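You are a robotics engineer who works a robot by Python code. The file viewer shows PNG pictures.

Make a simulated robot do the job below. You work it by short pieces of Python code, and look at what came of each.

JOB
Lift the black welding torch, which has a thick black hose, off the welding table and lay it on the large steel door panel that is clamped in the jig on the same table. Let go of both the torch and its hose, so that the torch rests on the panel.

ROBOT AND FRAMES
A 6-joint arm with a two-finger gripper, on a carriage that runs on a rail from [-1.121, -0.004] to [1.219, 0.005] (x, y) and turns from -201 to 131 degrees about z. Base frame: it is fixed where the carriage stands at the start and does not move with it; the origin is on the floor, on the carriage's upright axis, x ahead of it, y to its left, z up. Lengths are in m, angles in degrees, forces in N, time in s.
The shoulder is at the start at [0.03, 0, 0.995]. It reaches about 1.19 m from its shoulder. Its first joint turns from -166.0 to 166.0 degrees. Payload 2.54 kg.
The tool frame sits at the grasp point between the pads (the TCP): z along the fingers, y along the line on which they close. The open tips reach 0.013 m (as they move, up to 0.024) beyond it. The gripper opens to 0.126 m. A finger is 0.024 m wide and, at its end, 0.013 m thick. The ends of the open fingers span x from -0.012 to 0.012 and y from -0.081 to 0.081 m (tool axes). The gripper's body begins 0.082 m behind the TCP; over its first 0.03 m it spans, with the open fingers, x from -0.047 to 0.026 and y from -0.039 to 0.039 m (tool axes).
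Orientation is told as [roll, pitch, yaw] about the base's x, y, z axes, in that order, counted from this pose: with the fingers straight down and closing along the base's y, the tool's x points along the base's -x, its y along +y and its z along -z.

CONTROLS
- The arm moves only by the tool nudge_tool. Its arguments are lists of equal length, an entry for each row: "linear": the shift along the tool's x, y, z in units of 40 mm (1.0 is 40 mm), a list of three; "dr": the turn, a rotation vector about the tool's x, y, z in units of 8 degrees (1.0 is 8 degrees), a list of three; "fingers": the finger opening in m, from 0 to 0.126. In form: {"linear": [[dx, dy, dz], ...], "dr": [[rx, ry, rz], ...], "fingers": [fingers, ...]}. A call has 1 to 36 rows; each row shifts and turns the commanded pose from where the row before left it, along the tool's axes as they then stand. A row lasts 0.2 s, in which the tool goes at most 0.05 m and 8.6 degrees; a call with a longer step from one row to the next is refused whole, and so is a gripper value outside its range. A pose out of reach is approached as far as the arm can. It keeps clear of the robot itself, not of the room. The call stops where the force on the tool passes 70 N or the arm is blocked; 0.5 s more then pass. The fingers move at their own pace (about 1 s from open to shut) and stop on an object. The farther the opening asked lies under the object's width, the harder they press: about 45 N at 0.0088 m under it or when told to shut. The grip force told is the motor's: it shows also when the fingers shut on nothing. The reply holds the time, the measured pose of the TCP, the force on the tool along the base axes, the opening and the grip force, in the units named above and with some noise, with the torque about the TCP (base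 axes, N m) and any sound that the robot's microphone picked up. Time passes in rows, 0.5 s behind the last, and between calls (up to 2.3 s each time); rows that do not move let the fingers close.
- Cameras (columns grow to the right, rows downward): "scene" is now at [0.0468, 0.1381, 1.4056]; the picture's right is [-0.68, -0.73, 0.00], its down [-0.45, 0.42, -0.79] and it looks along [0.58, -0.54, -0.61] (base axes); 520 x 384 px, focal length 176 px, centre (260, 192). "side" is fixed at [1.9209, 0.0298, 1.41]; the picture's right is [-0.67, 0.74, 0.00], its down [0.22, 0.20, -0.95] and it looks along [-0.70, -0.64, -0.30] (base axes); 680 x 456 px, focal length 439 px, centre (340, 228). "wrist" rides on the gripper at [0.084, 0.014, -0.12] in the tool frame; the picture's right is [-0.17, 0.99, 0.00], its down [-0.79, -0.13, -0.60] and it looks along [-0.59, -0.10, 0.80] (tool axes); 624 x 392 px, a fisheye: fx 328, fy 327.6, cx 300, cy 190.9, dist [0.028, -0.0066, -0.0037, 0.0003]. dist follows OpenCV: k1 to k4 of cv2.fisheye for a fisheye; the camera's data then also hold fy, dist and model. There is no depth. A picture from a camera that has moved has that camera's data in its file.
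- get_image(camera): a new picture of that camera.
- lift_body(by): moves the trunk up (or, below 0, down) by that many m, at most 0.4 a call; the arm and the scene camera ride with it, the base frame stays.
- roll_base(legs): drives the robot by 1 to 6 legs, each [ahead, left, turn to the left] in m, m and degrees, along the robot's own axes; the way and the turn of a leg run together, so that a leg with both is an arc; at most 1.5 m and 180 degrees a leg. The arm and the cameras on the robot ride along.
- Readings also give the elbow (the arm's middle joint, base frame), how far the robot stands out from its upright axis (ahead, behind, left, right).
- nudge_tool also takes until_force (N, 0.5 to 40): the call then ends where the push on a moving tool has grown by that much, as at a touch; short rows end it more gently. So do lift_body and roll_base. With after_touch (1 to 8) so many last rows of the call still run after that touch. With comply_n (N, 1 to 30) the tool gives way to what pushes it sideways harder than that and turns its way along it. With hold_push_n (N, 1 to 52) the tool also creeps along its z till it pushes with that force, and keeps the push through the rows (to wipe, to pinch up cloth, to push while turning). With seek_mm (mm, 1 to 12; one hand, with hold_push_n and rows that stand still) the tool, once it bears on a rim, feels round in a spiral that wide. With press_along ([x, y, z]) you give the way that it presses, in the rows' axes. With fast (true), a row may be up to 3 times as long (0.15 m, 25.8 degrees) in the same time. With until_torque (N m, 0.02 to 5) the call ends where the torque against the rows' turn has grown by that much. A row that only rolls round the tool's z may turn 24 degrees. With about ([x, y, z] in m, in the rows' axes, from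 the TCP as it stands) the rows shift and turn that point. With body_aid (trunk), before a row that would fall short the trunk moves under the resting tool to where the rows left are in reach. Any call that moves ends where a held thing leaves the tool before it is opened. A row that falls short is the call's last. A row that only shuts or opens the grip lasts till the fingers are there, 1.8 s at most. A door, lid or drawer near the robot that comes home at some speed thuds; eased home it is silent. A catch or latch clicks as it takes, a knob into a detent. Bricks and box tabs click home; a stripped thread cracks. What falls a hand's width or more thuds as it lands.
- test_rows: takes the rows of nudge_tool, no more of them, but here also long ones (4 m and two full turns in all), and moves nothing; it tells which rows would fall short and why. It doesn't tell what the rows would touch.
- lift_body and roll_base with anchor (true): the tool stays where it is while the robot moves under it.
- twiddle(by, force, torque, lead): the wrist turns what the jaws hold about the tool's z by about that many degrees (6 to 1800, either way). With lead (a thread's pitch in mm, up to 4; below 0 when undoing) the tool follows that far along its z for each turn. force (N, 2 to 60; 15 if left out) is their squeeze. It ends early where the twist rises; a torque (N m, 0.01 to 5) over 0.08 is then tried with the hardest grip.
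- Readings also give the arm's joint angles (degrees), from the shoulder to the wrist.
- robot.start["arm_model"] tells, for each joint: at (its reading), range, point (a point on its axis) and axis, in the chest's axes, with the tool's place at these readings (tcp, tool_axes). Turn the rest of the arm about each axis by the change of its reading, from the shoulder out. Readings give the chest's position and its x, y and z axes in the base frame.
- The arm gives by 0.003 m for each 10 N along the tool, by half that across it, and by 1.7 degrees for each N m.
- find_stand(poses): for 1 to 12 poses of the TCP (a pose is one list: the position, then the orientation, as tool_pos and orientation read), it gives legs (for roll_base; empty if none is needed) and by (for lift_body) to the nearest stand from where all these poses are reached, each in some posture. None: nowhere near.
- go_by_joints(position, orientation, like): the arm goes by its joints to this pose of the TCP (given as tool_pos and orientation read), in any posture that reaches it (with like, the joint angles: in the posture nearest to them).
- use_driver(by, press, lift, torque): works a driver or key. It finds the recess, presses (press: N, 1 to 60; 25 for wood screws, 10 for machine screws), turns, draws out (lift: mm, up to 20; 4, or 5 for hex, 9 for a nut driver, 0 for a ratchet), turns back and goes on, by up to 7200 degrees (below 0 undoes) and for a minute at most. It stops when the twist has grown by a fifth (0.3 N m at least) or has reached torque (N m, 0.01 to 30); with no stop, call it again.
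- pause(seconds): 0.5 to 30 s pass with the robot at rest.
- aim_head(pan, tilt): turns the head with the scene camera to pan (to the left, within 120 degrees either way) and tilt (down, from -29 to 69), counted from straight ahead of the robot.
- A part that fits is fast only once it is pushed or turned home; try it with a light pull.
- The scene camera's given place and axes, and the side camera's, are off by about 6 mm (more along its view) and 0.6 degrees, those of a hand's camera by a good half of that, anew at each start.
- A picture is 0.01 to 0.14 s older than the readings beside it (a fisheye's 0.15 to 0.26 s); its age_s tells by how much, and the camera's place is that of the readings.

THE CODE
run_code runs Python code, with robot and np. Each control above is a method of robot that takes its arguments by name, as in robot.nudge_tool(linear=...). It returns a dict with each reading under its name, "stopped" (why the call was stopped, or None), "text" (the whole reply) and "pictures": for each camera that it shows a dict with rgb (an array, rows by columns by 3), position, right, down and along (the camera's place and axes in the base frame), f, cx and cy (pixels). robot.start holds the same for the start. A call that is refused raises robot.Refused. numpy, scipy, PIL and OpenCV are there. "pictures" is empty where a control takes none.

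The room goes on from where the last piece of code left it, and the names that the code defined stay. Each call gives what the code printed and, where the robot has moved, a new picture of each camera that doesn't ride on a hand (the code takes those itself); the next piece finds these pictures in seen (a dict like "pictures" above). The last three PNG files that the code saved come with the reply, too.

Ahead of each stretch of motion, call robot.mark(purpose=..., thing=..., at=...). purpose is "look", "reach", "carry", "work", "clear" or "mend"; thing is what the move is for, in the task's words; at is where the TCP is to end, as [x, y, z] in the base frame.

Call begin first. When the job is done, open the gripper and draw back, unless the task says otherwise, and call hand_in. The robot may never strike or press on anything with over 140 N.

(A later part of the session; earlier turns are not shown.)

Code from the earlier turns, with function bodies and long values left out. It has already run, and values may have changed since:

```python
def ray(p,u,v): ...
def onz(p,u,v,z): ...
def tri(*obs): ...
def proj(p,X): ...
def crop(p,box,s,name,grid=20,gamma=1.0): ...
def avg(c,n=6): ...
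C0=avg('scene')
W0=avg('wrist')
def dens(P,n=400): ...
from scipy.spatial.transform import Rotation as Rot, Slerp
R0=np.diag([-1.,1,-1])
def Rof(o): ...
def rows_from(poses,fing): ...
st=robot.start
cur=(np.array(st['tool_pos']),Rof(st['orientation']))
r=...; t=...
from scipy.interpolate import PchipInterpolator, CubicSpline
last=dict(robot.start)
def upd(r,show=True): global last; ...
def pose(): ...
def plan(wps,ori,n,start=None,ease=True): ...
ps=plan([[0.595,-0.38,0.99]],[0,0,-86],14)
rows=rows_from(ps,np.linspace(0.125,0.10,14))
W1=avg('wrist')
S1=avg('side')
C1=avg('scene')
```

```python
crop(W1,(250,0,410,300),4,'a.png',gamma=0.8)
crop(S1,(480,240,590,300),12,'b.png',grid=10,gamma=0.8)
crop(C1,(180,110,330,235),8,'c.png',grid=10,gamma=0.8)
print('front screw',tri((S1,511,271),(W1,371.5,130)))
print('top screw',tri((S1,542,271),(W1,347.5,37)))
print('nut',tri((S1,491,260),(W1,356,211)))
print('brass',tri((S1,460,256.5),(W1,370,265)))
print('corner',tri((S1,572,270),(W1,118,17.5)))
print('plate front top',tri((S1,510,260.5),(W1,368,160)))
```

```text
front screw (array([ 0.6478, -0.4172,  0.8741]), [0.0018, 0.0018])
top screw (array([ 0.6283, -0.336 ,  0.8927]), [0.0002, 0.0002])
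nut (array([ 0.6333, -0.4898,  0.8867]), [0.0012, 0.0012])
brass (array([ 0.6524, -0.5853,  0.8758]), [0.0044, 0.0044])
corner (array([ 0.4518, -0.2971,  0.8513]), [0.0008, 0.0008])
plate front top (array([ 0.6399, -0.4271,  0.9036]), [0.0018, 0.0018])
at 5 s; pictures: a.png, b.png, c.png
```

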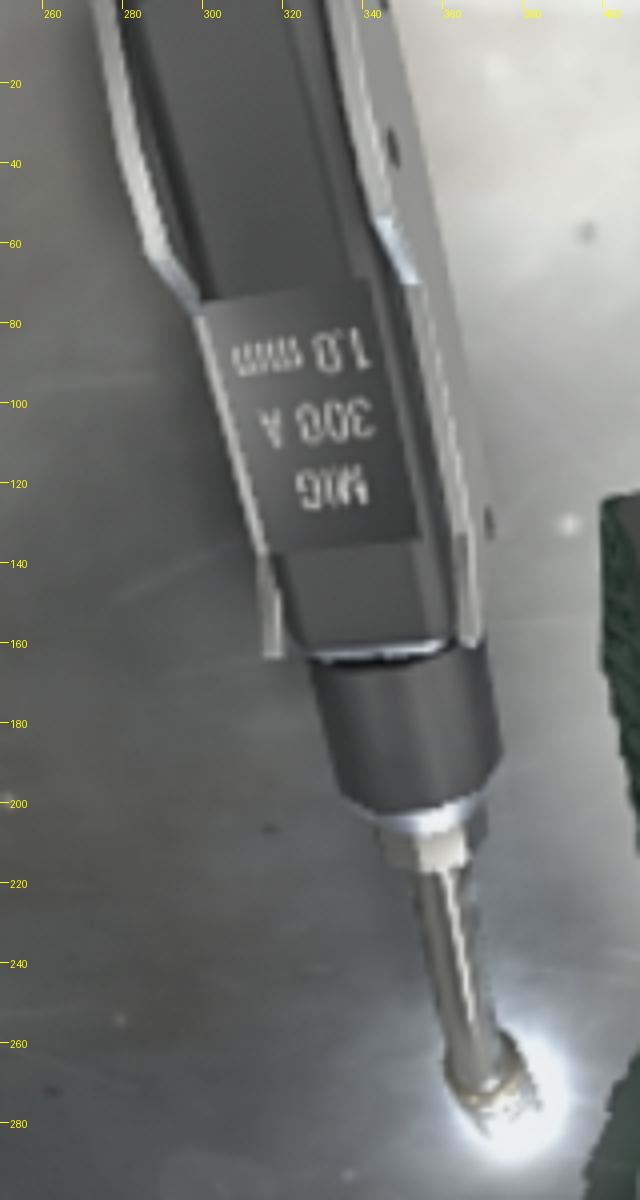

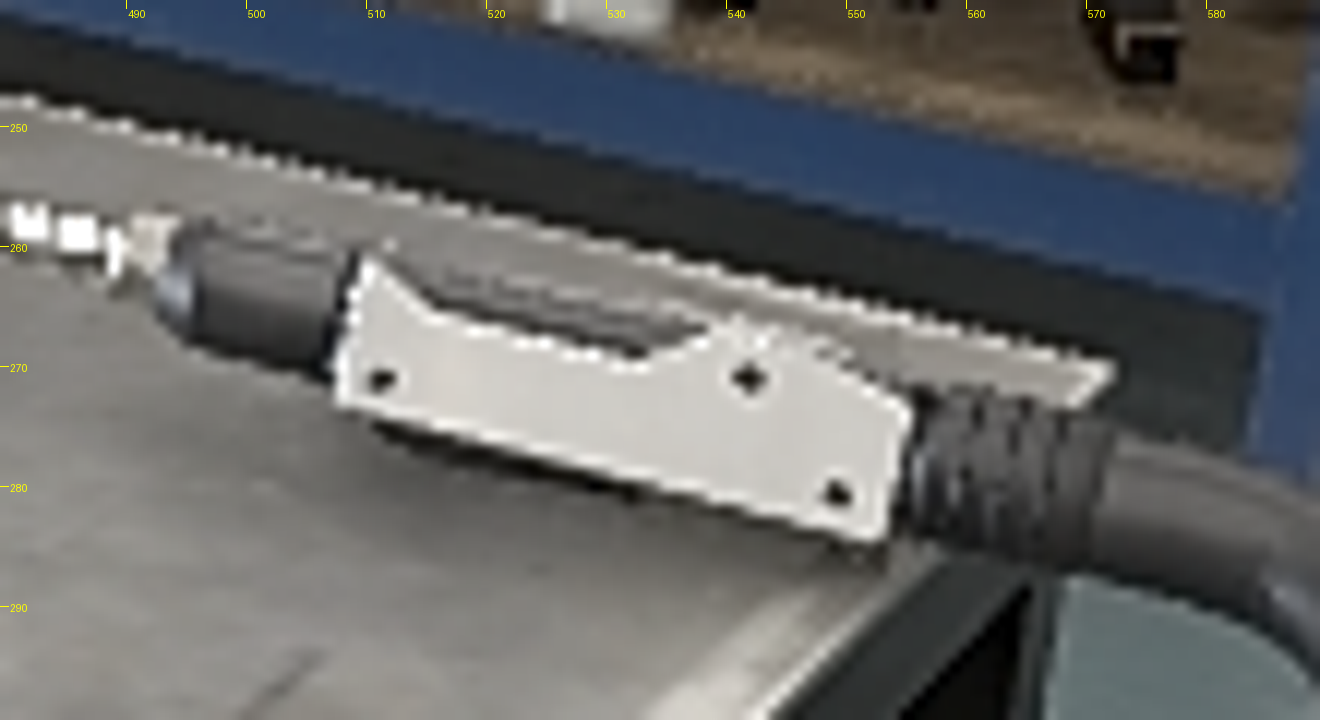

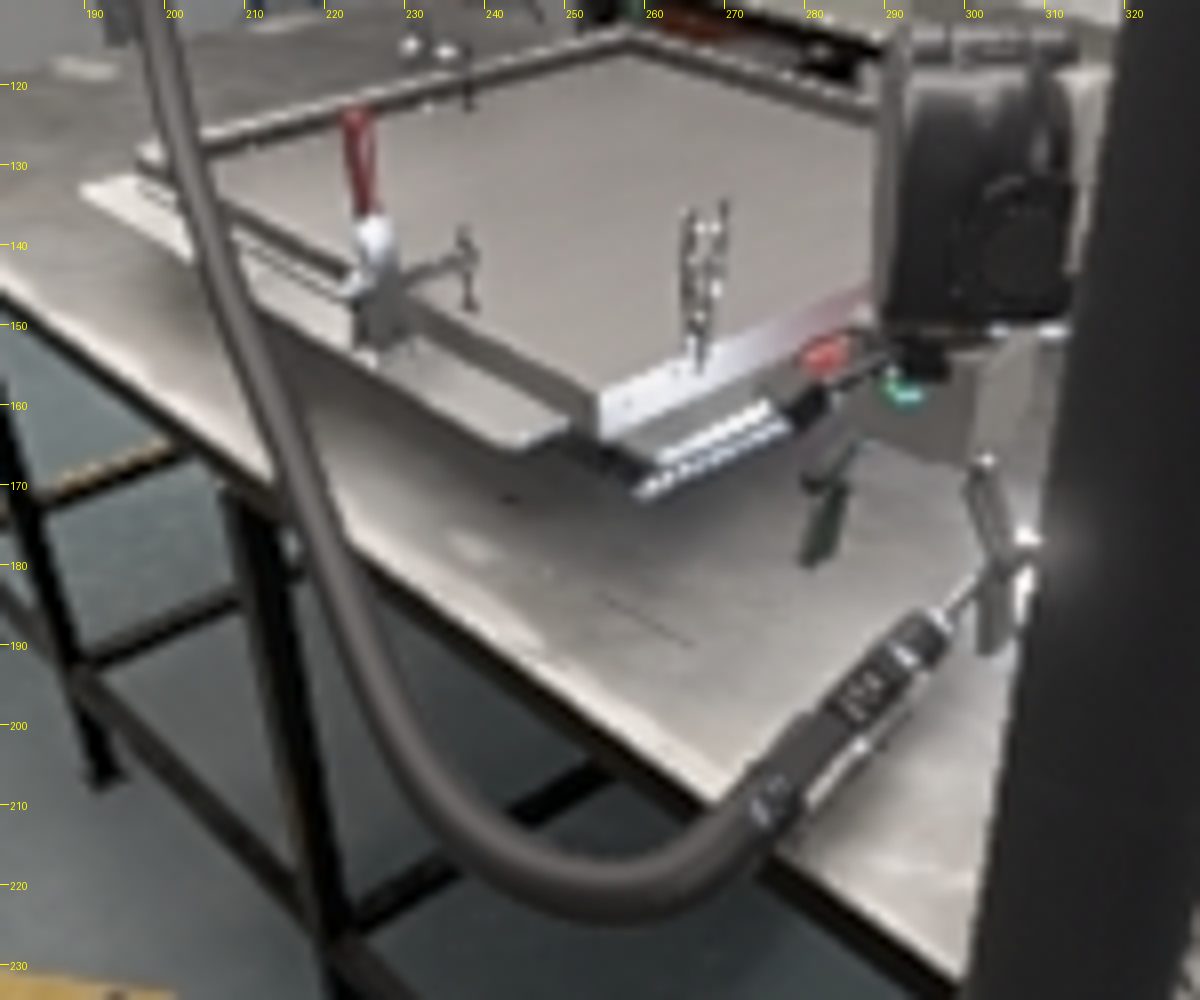

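```python
for z in (0.897,0.903):
    L=[onz(W1,u,v,z) for u,v in [(281,38),(288,63),(317.5,163)]]
    Rr=[onz(W1,u,v,z) for u,v in [(339,32),(345,55),(366.5,160)]]
    for a,b in zip(L,Rr): print(z,a.round(4),b.round(4),((a+b)/2).round(4),np.linalg.norm(a-b).round(4))
    d=(L[2]+Rr[2]-L[1]-Rr[1])/2;print('dir',np.degrees(np.arctan2(d[1],d[0])))
print('label',[onz(W1,u,v,0.895).round(4) for u,v in [(299,74),(341,69),(354,134),(316,137)]])
print('tip',onz(W1,376,276,0.852),onz(S1,440,263,0.852))
print('corner 3',tri((S1,572,270),(W1,118,17.5),(W0,431,252.5),(C0,269,210.5)))
print('corner wrists',tri((W1,118,17.5),(W0,431,252.5)))
print('vise top',tri((S1,427.5,222),(C1,270,134.5)))
print('panel corner',tri((S1,459,272),(C1,254,159)))
print('clamp top',tri((S1,428.5,243),(C1,224,123.5)))
print('label c',tri((W1,327,103),(C1,287.5,196.5)))
print('TCP in side',proj(S1,last['tool_pos']),'scene',proj(C1,last['tool_pos']))
crop(S1,(500,170,600,260),10,'b.png',grid=10,gamma=0.8)
```

```text
0.897 [ 0.5859 -0.3326  0.897 ] [ 0.6226 -0.3318  0.897 ] [ 0.6043 -0.3322  0.897 ] 0.0368
0.897 [ 0.5885 -0.3497  0.897 ] [ 0.6257 -0.3473  0.897 ] [ 0.6071 -0.3485  0.897 ] 0.0373
0.897 [ 0.602  -0.4285  0.897 ] [ 0.6396 -0.429   0.897 ] [ 0.6208 -0.4287  0.897 ] 0.0376
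dir -80.2765052318109
0.903 [ 0.5864 -0.3315  0.903 ] [ 0.6221 -0.3308  0.903 ] [ 0.6042 -0.3312  0.903 ] 0.0357
0.903 [ 0.5888 -0.3482  0.903 ] [ 0.625  -0.3459  0.903 ] [ 0.6069 -0.347   0.903 ] 0.0363
0.903 [ 0.602  -0.4247  0.903 ] [ 0.6386 -0.4253  0.903 ] [ 0.6203 -0.425   0.903 ] 0.0366
dir -80.27650523181094
label [array([ 0.5947, -0.3585,  0.895 ]), array([ 0.6228, -0.3573,  0.895 ]), array([ 0.6304, -0.407 ,  0.895 ]), array([ 0.6024, -0.4072,  0.895 ])]
tip [ 0.6657821 -0.6302565  0.852    ] [ 0.68676139 -0.64080862  0.852     ]
corner 3 (array([ 0.4482, -0.2995,  0.8433]), [0.0066, 0.0017, 0.01, 0.0071])
corner wrists (array([ 0.4476, -0.3034,  0.8405]), [0.0056, 0.0056])
vise top (array([ 0.9179, -0.561 ,  1.0618]), [0.002, 0.002])
panel corner (array([ 0.928 , -0.4502,  0.9482]), [0.0041, 0.0041])
clamp top (array([ 1.1512, -0.4183,  1.0983]), [0.0009, 0.0009])
label c (array([ 0.6137, -0.3767,  0.9002]), [0.003, 0.003])
TCP in side [535.11761741 234.1485312 ] scene [293.82334882 181.18961674]
at 5 s; pictures: b.png
```

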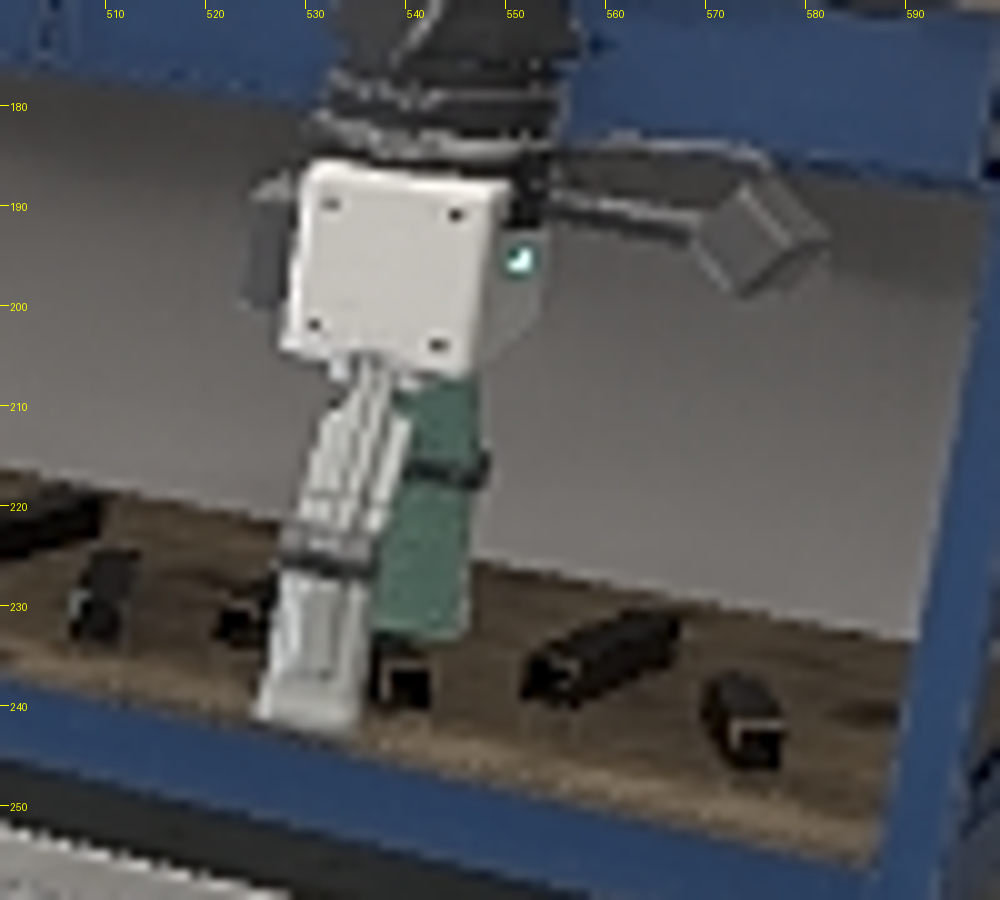

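```python
def oriof(R): return Rot.from_matrix(R@R0.T).as_euler('xyz',degrees=True)
def tor_R(yaw,roll,pitch=0):
    return Rof([roll,pitch,yaw])
Rg=tor_R(-80.3,11.5)
print(Rg.round(3),oriof(Rg))
G=np.array([0.610,-0.346,0.882])
robot.mark(purpose='reach',thing='black welding torch',at=G.tolist())
p0,Ra=pose()
n=10
ps=plan([G-Rg[:,2]*0.055,G],oriof(Rg),n)
sl=Slerp([0,1],Rot.from_matrix([Ra,Rg]))
ps=[(p,sl(min(1,i/6)).as_matrix()) for i,(p,_) in enumerate(ps)]
rows=rows_from(ps,[0.09,0.082,0.075]+[0.072]*(n-3))
assert Rg[0,2]>0.15
print(robot.test_rows(**rows)['text'])
upd(robot.nudge_tool(**rows))
W2=avg('wrist');S2=avg('side')
crop(W2,(0,0,624,392),2,'a.png',gamma=0.8)
crop(S2,(470,210,600,310),9,'b.png',grid=10,gamma=0.8)
```

```text
[[-0.168  0.966  0.197]
 [ 0.986  0.165  0.034]
 [ 0.     0.199 -0.98 ]] [ 11.5   0.  -80.3]
every row is in reach
clock: 7.9
tool_pos: [0.6091, -0.3462, 0.8821]
orientation: [11.6, 0.1, -80.1]
ft_force: [0.3, -0.5, -0.1]
moment: [-0.03, 0.02, 0.01]
grip_width: 0.0704
grasp_force: 0.0
joint angles: [46.9, 15.3, 0.0, 139.3, 9.7, 83.7, 32.7]
elbow: [0.3122, -0.0837, 1.4257]
joints allow a turn about the tool's z of: [140.0, -200.0]
trunk travel left (down, up): [-0.215, 0.275]
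robot x, y, heading: [0.2003, 0.0021, -0.1]
stands out: [1.251, 1.55, 0.302, 0.41]
chest position: [0.2002, 0.002, 0.9951]
chest axes: [[1.0, 0.0, -0.0001], [0.0, 1.0, 0.0], [0.0001, 0.0, 1.0]]
head pan, tilt: [-42.9, 37.8]
at 8 s; pictures: scene, side, a.png, b.png
```

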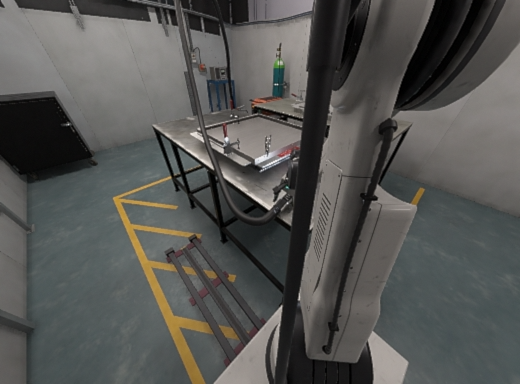

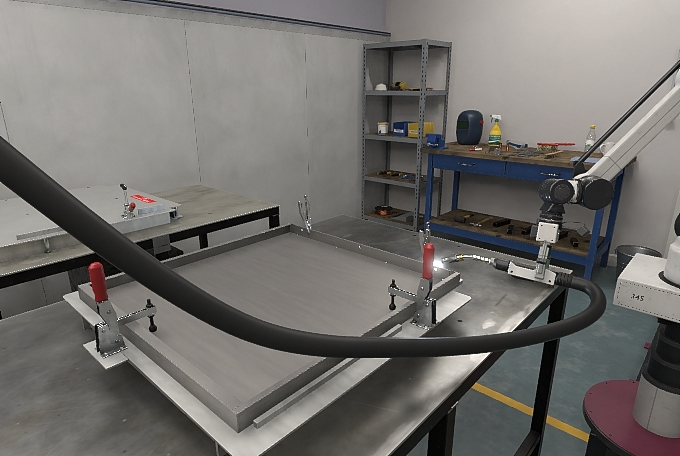

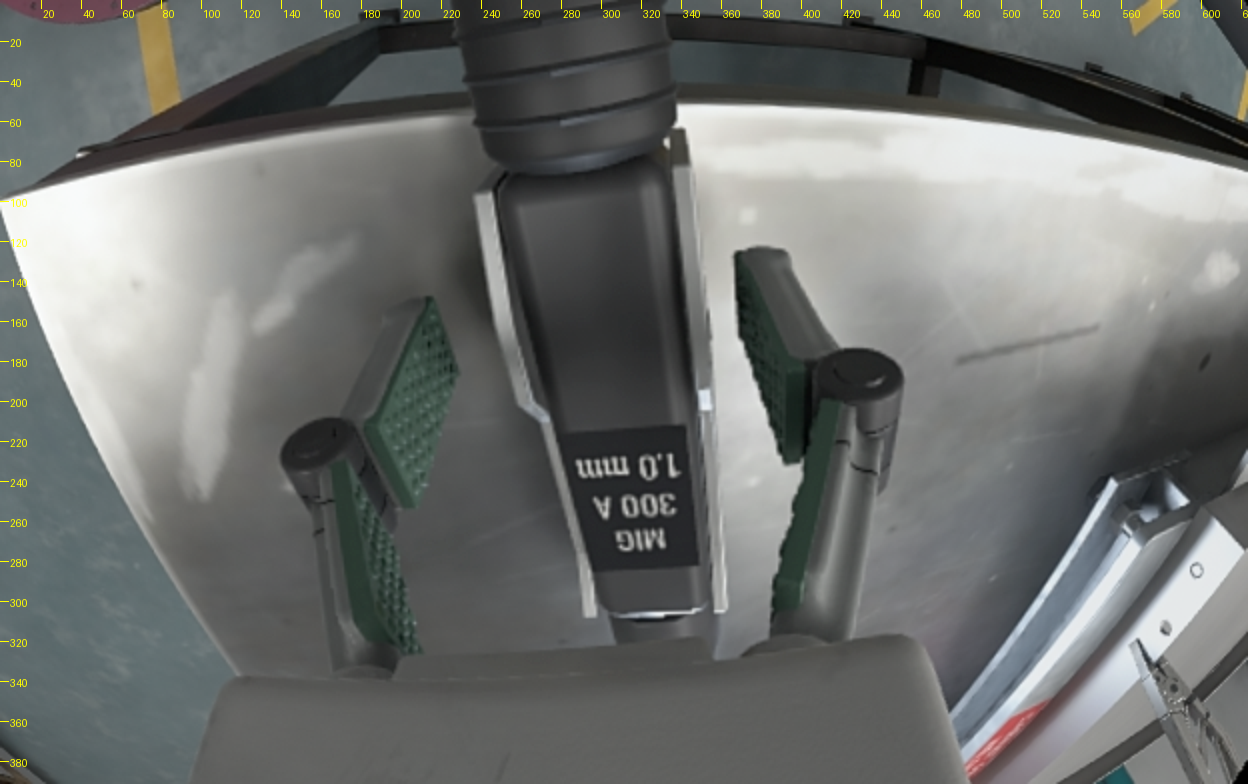

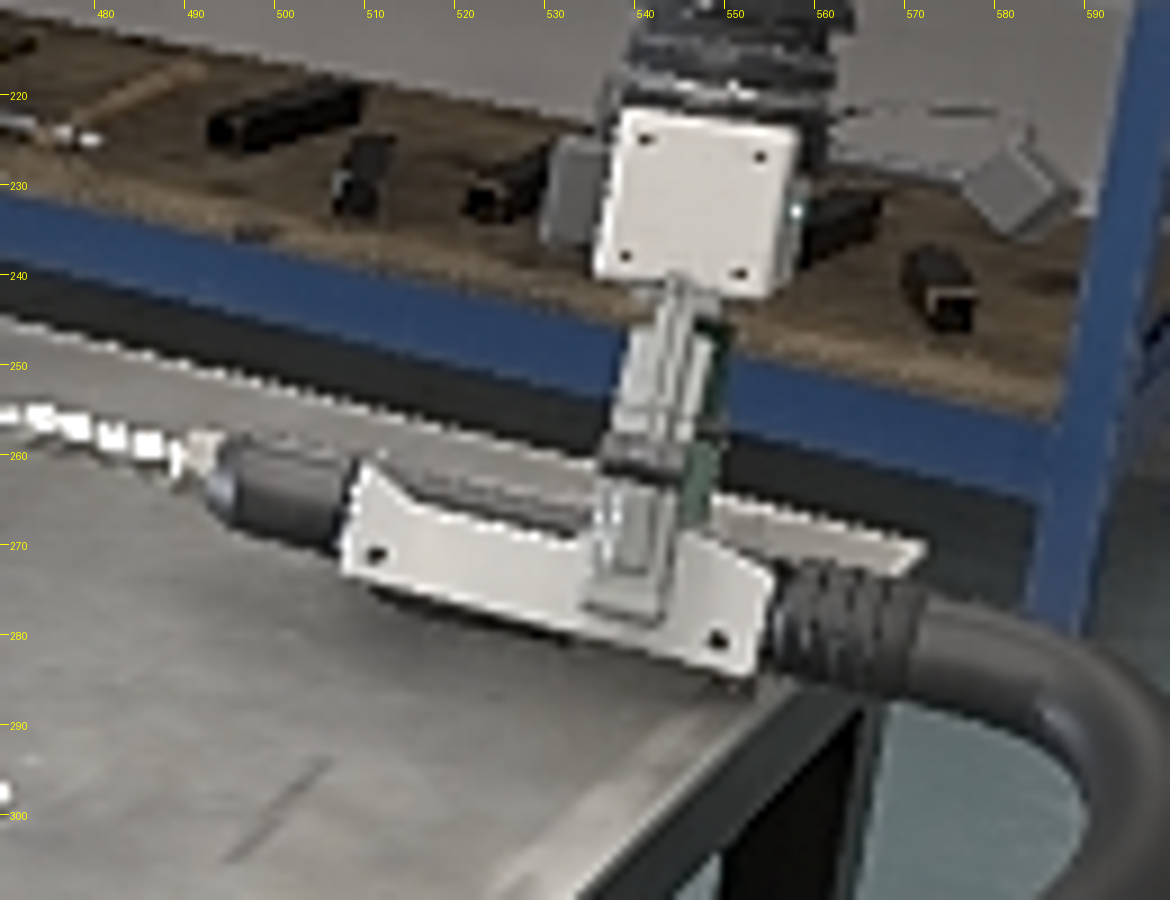

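```python
p,R=pose()
for n,a,b in [('Lfront',(317.5,163),(294,307)),('Rfront',(366.5,160),(359.5,305)),('Lhump',(288,63),(262,201)),('Rhump',(345,55),(351.5,194)),('lab1',(299,74),(280,216)),('lab2',(341,69),(342,212)),('lab3',(354,134),(349,282))]:
    X,e=tri((W1,*a),(W2,*b));print(n,X,e,(R.T@(X-p)).round(4))
X,e=tri((W1,118,17.5),(W2,-1,100));print(X,e)
X,e=tri((W1,476,83),(W2,478,180));print(X,e)
X,e=tri((W1,550,79),(W2,549,163));print(X,e)
```

```text
Lfront [ 0.6026 -0.4374  0.8823] [0.0007, 0.0007] [-0.0887 -0.0216 -0.0048]
Rfront [ 0.6408 -0.4304  0.8943] [0.0007, 0.0007] [-0.0884  0.0189 -0.0087]
Lhump [ 0.5885 -0.3532  0.882 ] [0.001, 0.001] [-0.0034 -0.0211 -0.0042]
Rhump [ 0.6271 -0.3482  0.8915] [0.001, 0.001] [-0.005   0.0189 -0.0057]
lab1 [ 0.5957 -0.3611  0.8846] [0.0014, 0.0014] [-0.0124 -0.0149 -0.0056]
lab2 [ 0.6239 -0.3582  0.8907] [0.0008, 0.0008] [-0.0144  0.014  -0.0059]
lab3 [ 0.6317 -0.4078  0.8927] [0.001, 0.001] [-0.0645  0.0136 -0.0081]
[ 0.441  -0.2978  0.8326] [0.0003, 0.0003]
[ 0.7541 -0.3884  0.8395] [0.0006, 0.0006]
[ 0.8449 -0.3817  0.8371] [0.0006, 0.0006]
at 8 s; pictures: none, as the robot has not moved
```

```python
robot.mark(purpose='reach',thing='black welding torch',at=[0.610,-0.346,0.876])
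upd(robot.nudge_tool(linear=[[0,0,0.1],[0,0,0.05],[0,0,0],[0,0,0]],dr=[[0,0,0]]*4,fingers=[0.06,0.05,0.0,0.0]))
W3=avg('wrist');S3=avg('side')
crop(W3,(0,0,624,392),2,'a.png',gamma=0.8)
crop(S3,(470,210,600,310),9,'b.png',grid=10,gamma=0.8)
```

```text
clock: 9.2
tool_pos: [0.6123, -0.3469, 0.8777]
orientation: [12.3, -0.1, -80.0]
ft_force: [9.3, 0.7, 9.9]
mean force: [9.35, 0.97, 9.97]
moment: [-0.09, -0.43, -0.06]
grip_width: 0.0433
grasp_force: 43.8
joint angles: [46.8, 15.9, 0.0, 140.0, 10.2, 83.3, 32.6]
elbow: [0.3138, -0.0904, 1.4229]
joints allow a turn about the tool's z of: [140.0, -200.0]
trunk travel left (down, up): [-0.215, 0.275]
robot x, y, heading: [0.2004, 0.0021, -0.1]
stands out: [1.251, 1.55, 0.302, 0.411]
chest position: [0.2003, 0.0022, 0.9952]
chest axes: [[1.0, 0.0001, -0.0002], [-0.0001, 1.0, -0.0003], [0.0002, 0.0003, 1.0]]
head pan, tilt: [-42.9, 37.8]
at 9 s; pictures: scene, side, a.png, b.png
```

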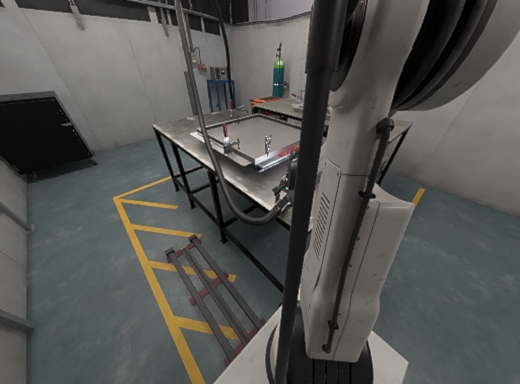

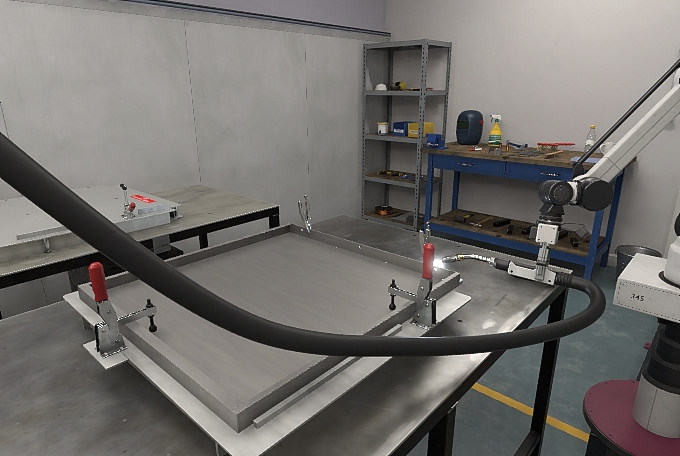

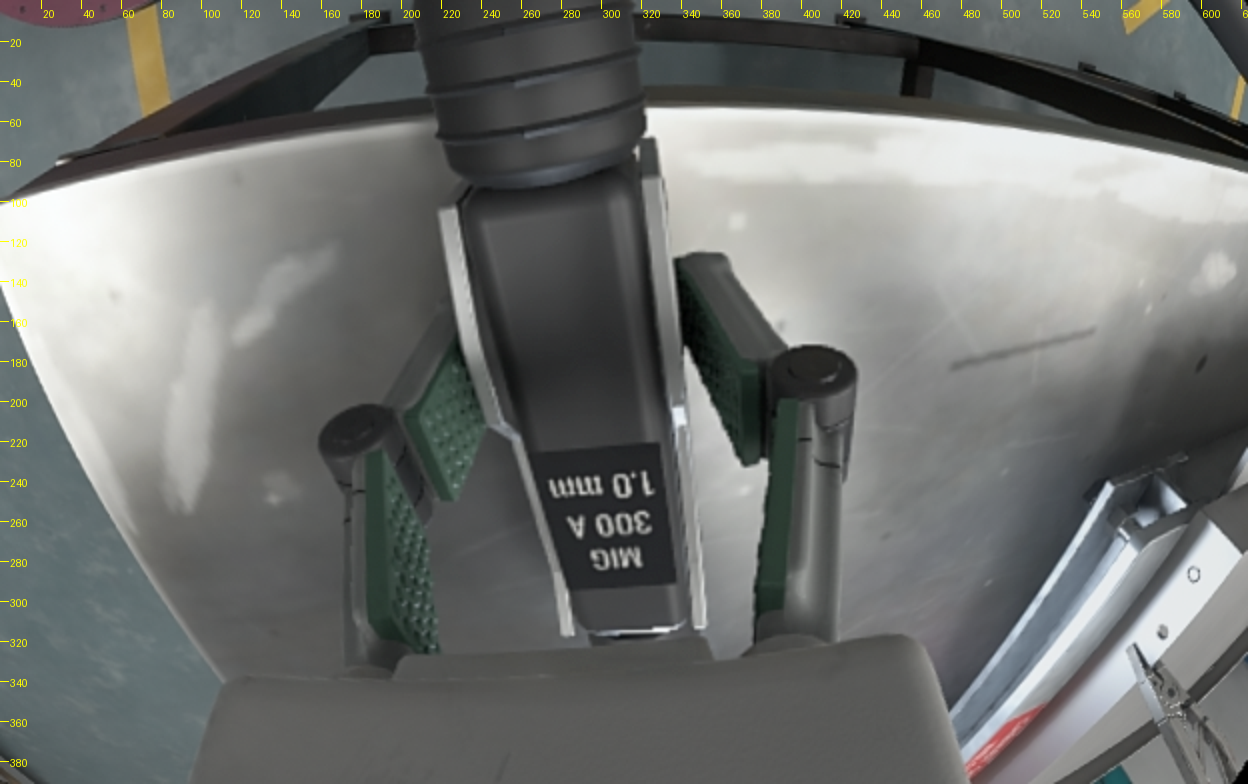

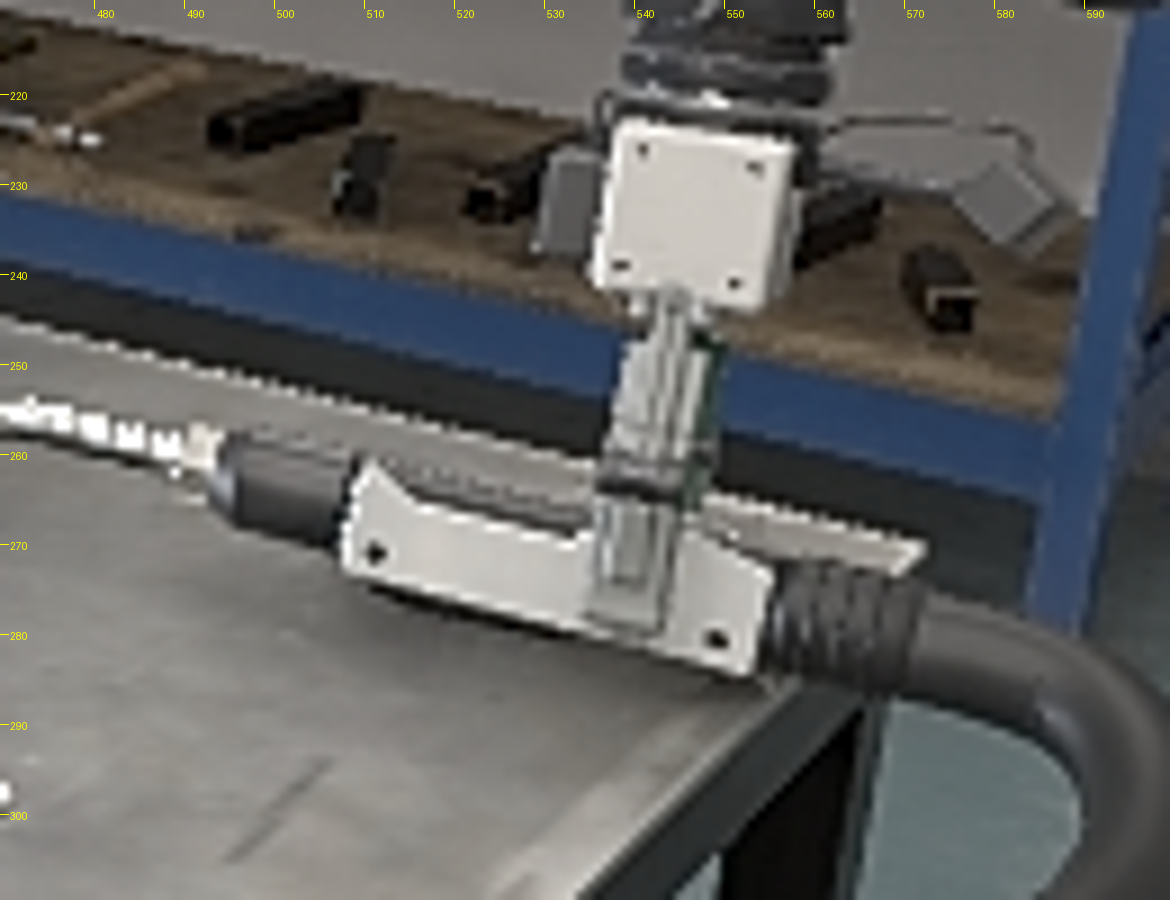

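```python
robot.mark(purpose='carry',thing='black welding torch',at=[0.62,-0.35,1.03])
ps=plan([[0.62,-0.35,1.03]],[11,0,-80],9)
upd(robot.nudge_tool(**rows_from(ps,0.0)))
W4=avg('wrist');S4=avg('side');C4=avg('scene')
crop(W4,(0,0,624,392),2,'a.png',gamma=0.8)
crop(S4,(400,140,660,360),5,'b.png',grid=20,gamma=0.8)
```

```text
clock: 12.1
tool_pos: [0.6199, -0.3499, 1.0266]
orientation: [9.3, 0.5, -79.5]
ft_force: [-0.9, -0.8, -19.3]
moment: [0.21, 0.51, 0.35]
grip_width: 0.0433
grasp_force: 44.1
joint angles: [45.6, 4.1, 0.0, 115.9, 8.0, 85.1, 33.7]
elbow: [0.2499, -0.0184, 1.4457]
joints allow a turn about the tool's z of: [130.0, -200.0]
trunk travel left (down, up): [-0.215, 0.275]
robot x, y, heading: [0.2004, 0.0021, -0.1]
stands out: [1.251, 1.55, 0.301, 0.415]
chest position: [0.2006, 0.0016, 0.9951]
chest axes: [[1.0, 0.0, -0.0006], [0.0, 1.0, 0.0005], [0.0006, -0.0005, 1.0]]
head pan, tilt: [-42.9, 37.8]
at 12 s; pictures: scene, side, a.png, b.png
```

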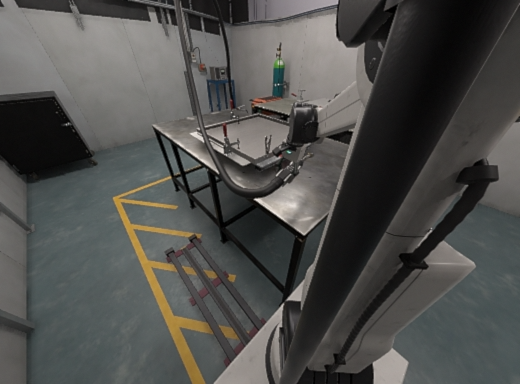

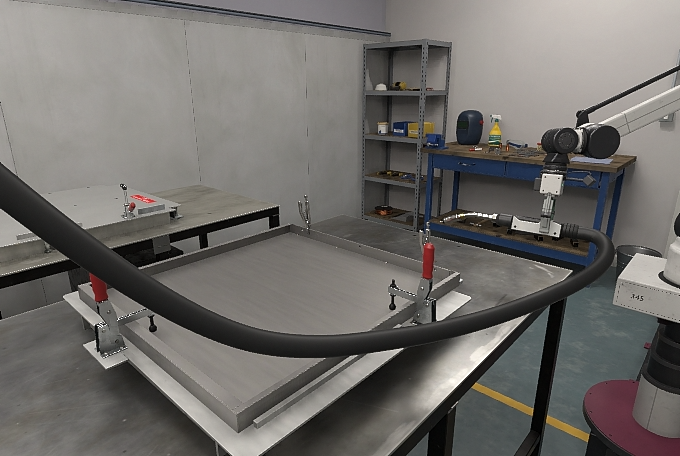

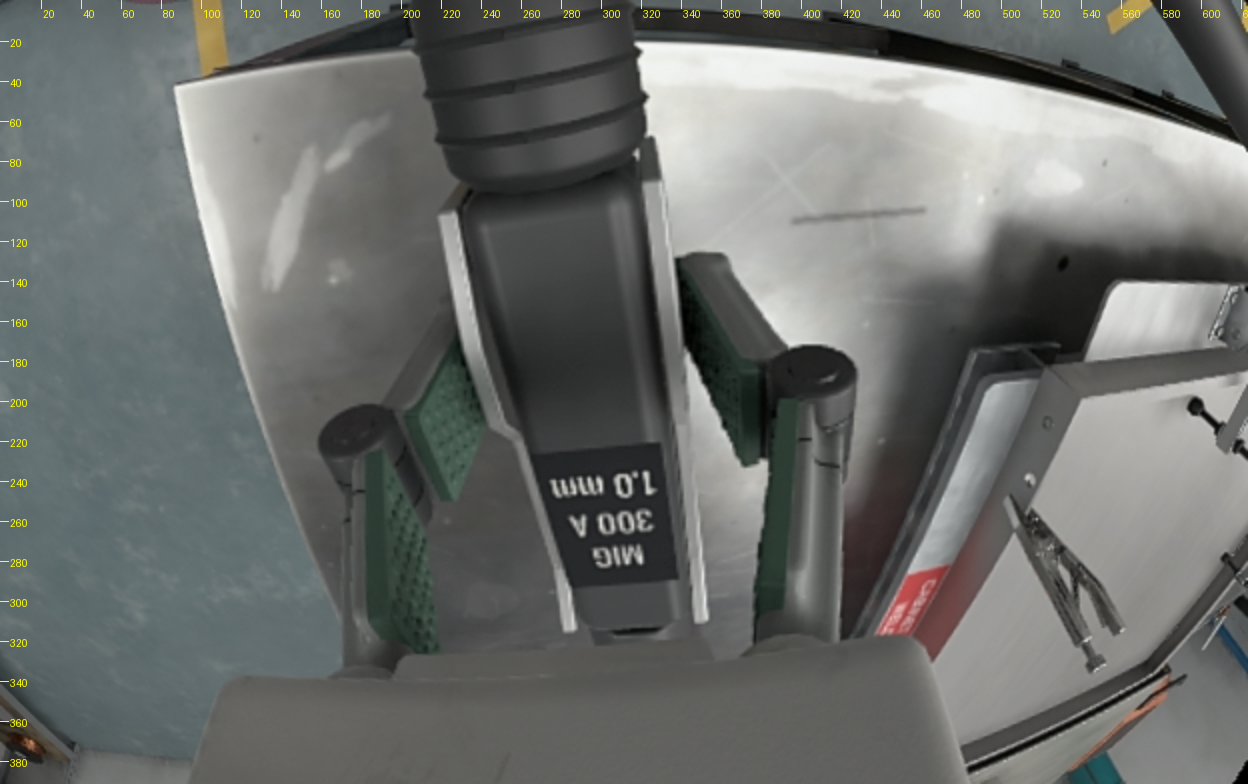

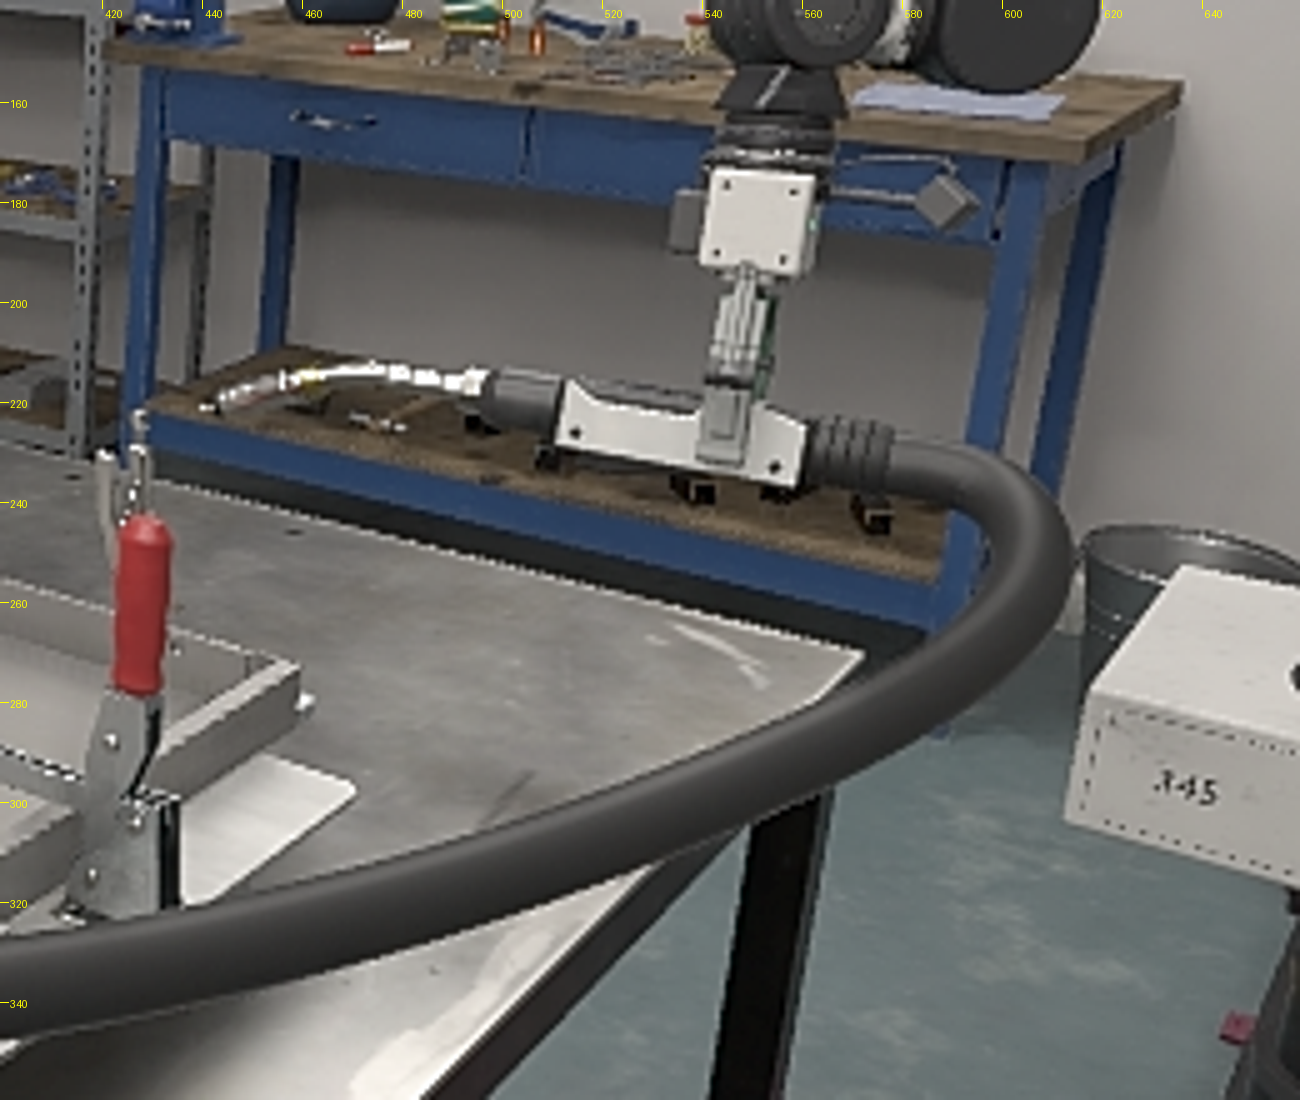

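```python
crop(C4,(150,0,330,220),5,'a.png',gamma=0.7)
crop(S4,(0,100,680,456),2,'b.png',gamma=0.8)
```

```text
at 12 s; pictures: a.png, b.png
```

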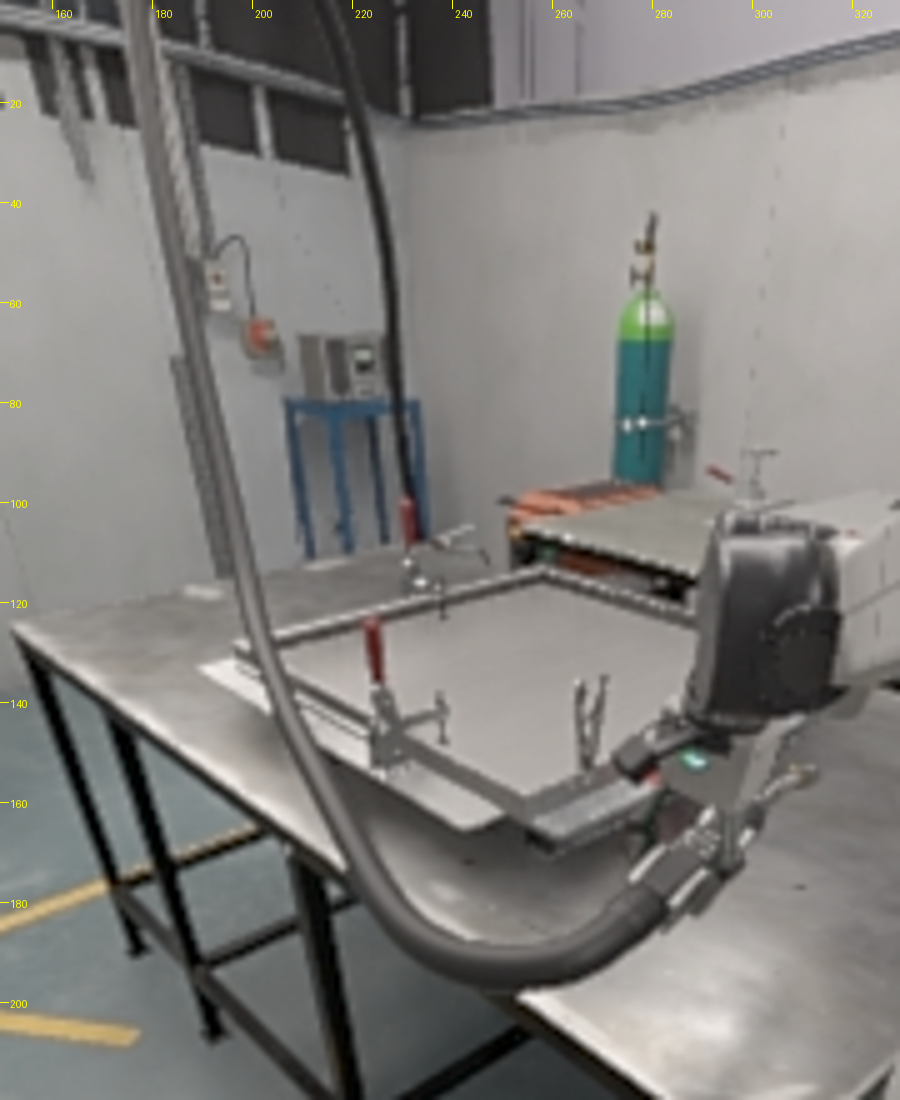

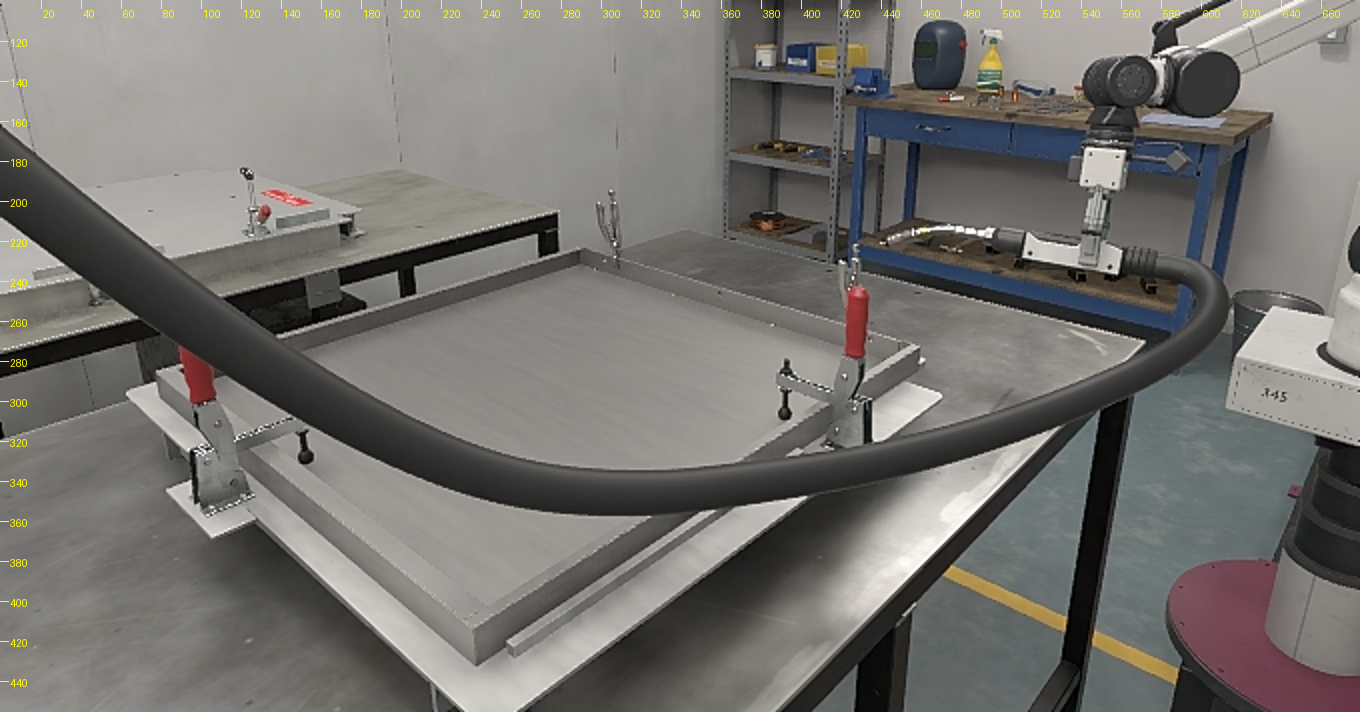

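```python
def hose3d(Pa,sp,Pb,cp,n=60,m=300):
    A=dens(sp,n);B=dens(cp,m)
    ra=[ray(Pa,*a) for a in A];rb=[ray(Pb,*b) for b in B]
    base=rb[0][0]-ra[0][0]
    E=np.zeros((n,m))
    for i in range(n):
        c=np.cross(ra[i][1],np.array([r[1] for r in rb]));E[i]=np.abs(c@base)/np.linalg.norm(c,axis=1)
    D=E.copy();bp=np.zeros((n,m),int);D[0]+=np.arange(m)*1e-3
    for i in range(1,n):
        for j in range(m):
            c=D[i-1,:j+1]+2e-5*(j-np.arange(j+1))**2;k=c.argmin();bp[i,j]=k;D[i,j]=E[i,j]+c[k]
    j=D[-1].argmin();out=[]
    for i in range(n-1,-1,-1):
        out.append(np.r_[tri((Pa,*A[i]),(Pb,*B[j]))[0],E[i,j]]);j=bp[i,j]
    return np.array(out[::-1])
H4=hose3d(S4,[(578,232),(595,235),(605,245),(603,260),(590,273),(560,291),(500,313),(450,326),(400,337),(350,344),(300,345),(250,338),(200,319),(150,293),(100,260),(50,222),(0,182)],
 C4,[(279,181),(272,187),(262,192),(250,193),(238,190),(229,182),(221,170),(213,154),(205,135),(198,113),(192,85),(186,55),(181,25),(177,0)])
print(H4[::3].round(3))
```

```text
[[ 6.010e-01 -2.650e-01  1.024e+00  1.000e-03]
 [ 6.470e-01 -1.820e-01  1.004e+00  1.000e-03]
 [ 8.010e-01 -1.910e-01  9.730e-01  0.000e+00]
 [ 9.090e-01 -2.280e-01  9.540e-01  0.000e+00]
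 [ 1.016e+00 -2.640e-01  9.490e-01  0.000e+00]
 [ 1.114e+00 -3.000e-01  9.510e-01  1.000e-03]
 [ 1.206e+00 -3.320e-01  9.580e-01  1.000e-03]
 [ 1.287e+00 -3.620e-01  9.650e-01  1.000e-03]
 [ 1.362e+00 -3.900e-01  9.730e-01  0.000e+00]
 [ 1.431e+00 -4.160e-01  9.870e-01  1.000e-03]
 [ 1.494e+00 -4.390e-01  1.006e+00  1.000e-03]
 [ 1.551e+00 -4.610e-01  1.029e+00  0.000e+00]
 [ 1.601e+00 -4.800e-01  1.061e+00  2.000e-03]
 [ 1.642e+00 -4.970e-01  1.093e+00  2.000e-03]
 [ 1.679e+00 -5.130e-01  1.130e+00  1.000e-03]
 [ 1.711e+00 -5.270e-01  1.163e+00  0.000e+00]
 [ 1.739e+00 -5.400e-01  1.197e+00  0.000e+00]
 [ 1.764e+00 -5.510e-01  1.231e+00  2.000e-03]
 [ 1.786e+00 -5.620e-01  1.262e+00  1.000e-03]
 [ 1.807e+00 -5.710e-01  1.292e+00  1.000e-03]]
at 12 s; pictures: none, as the robot has not moved
```

```python
np.set_printoptions(suppress=True)
def brief(r):
    upd(r,False)
    print({k:r.get(k) for k in ['stopped','clock','tool_pos','orientation','ft_force','moment','grip_width','grasp_force','robot x, y, heading','joint angles','elbow']})
    known=['clock','tool_pos','orientation','ft_force','moment','grip_width','grasp_force','robot x','joint','elbow','trunk tr','stands out','chest','head pan']
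    for l in r['text'].split('\n'):
        if not any(l.startswith(k) for k in known): print('  >',l)
    return r
robot.mark(purpose='carry',thing='black welding torch',at=[0.87,-0.35,1.18])
r=brief(robot.lift_body(by=0.15))
if not r['stopped']:
    brief(robot.roll_base(legs=[[0.25,0,0]]))
W5=avg('wrist');S5=avg('side');C5=avg('scene')
crop(W5,(0,0,624,392),2,'c.png',gamma=0.8)
crop(C5,(150,0,330,220),5,'a.png',gamma=0.7)
crop(S5,(0,50,680,456),2,'b.png',gamma=0.8)
```

```text
{'stopped': None, 'clock': 14.6, 'tool_pos': [0.6181, -0.3506, 1.1777], 'orientation': [9.5, 0.3, -79.9], 'ft_force': [-1.5, 0.5, -19.1], 'moment': [0.26, 0.87, 0.47], 'grip_width': 0.0433, 'grasp_force': 44.3, 'robot x, y, heading': [0.2003, 0.0021, -0.1], 'joint angles': [45.6, 3.9, 0.0, 115.9, 8.2, 85.0, 33.9], 'elbow': [0.2508, -0.0204, 1.5909]}
{'stopped': None, 'clock': 16.7, 'tool_pos': [0.8673, -0.3465, 1.1768], 'orientation': [8.8, 0.5, -79.0], 'ft_force': [-3.1, 0.1, -20.2], 'moment': [0.18, 1.2, 0.68], 'grip_width': 0.0433, 'grasp_force': 44.9, 'robot x, y, heading': [0.4419, 0.0005, 0.3], 'joint angles': [45.5, 4.1, 0.0, 115.8, 7.7, 85.4, 33.7], 'elbow': [0.4956, -0.0211, 1.5898]}
at 17 s; pictures: scene, side, c.png, a.png, b.png
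```

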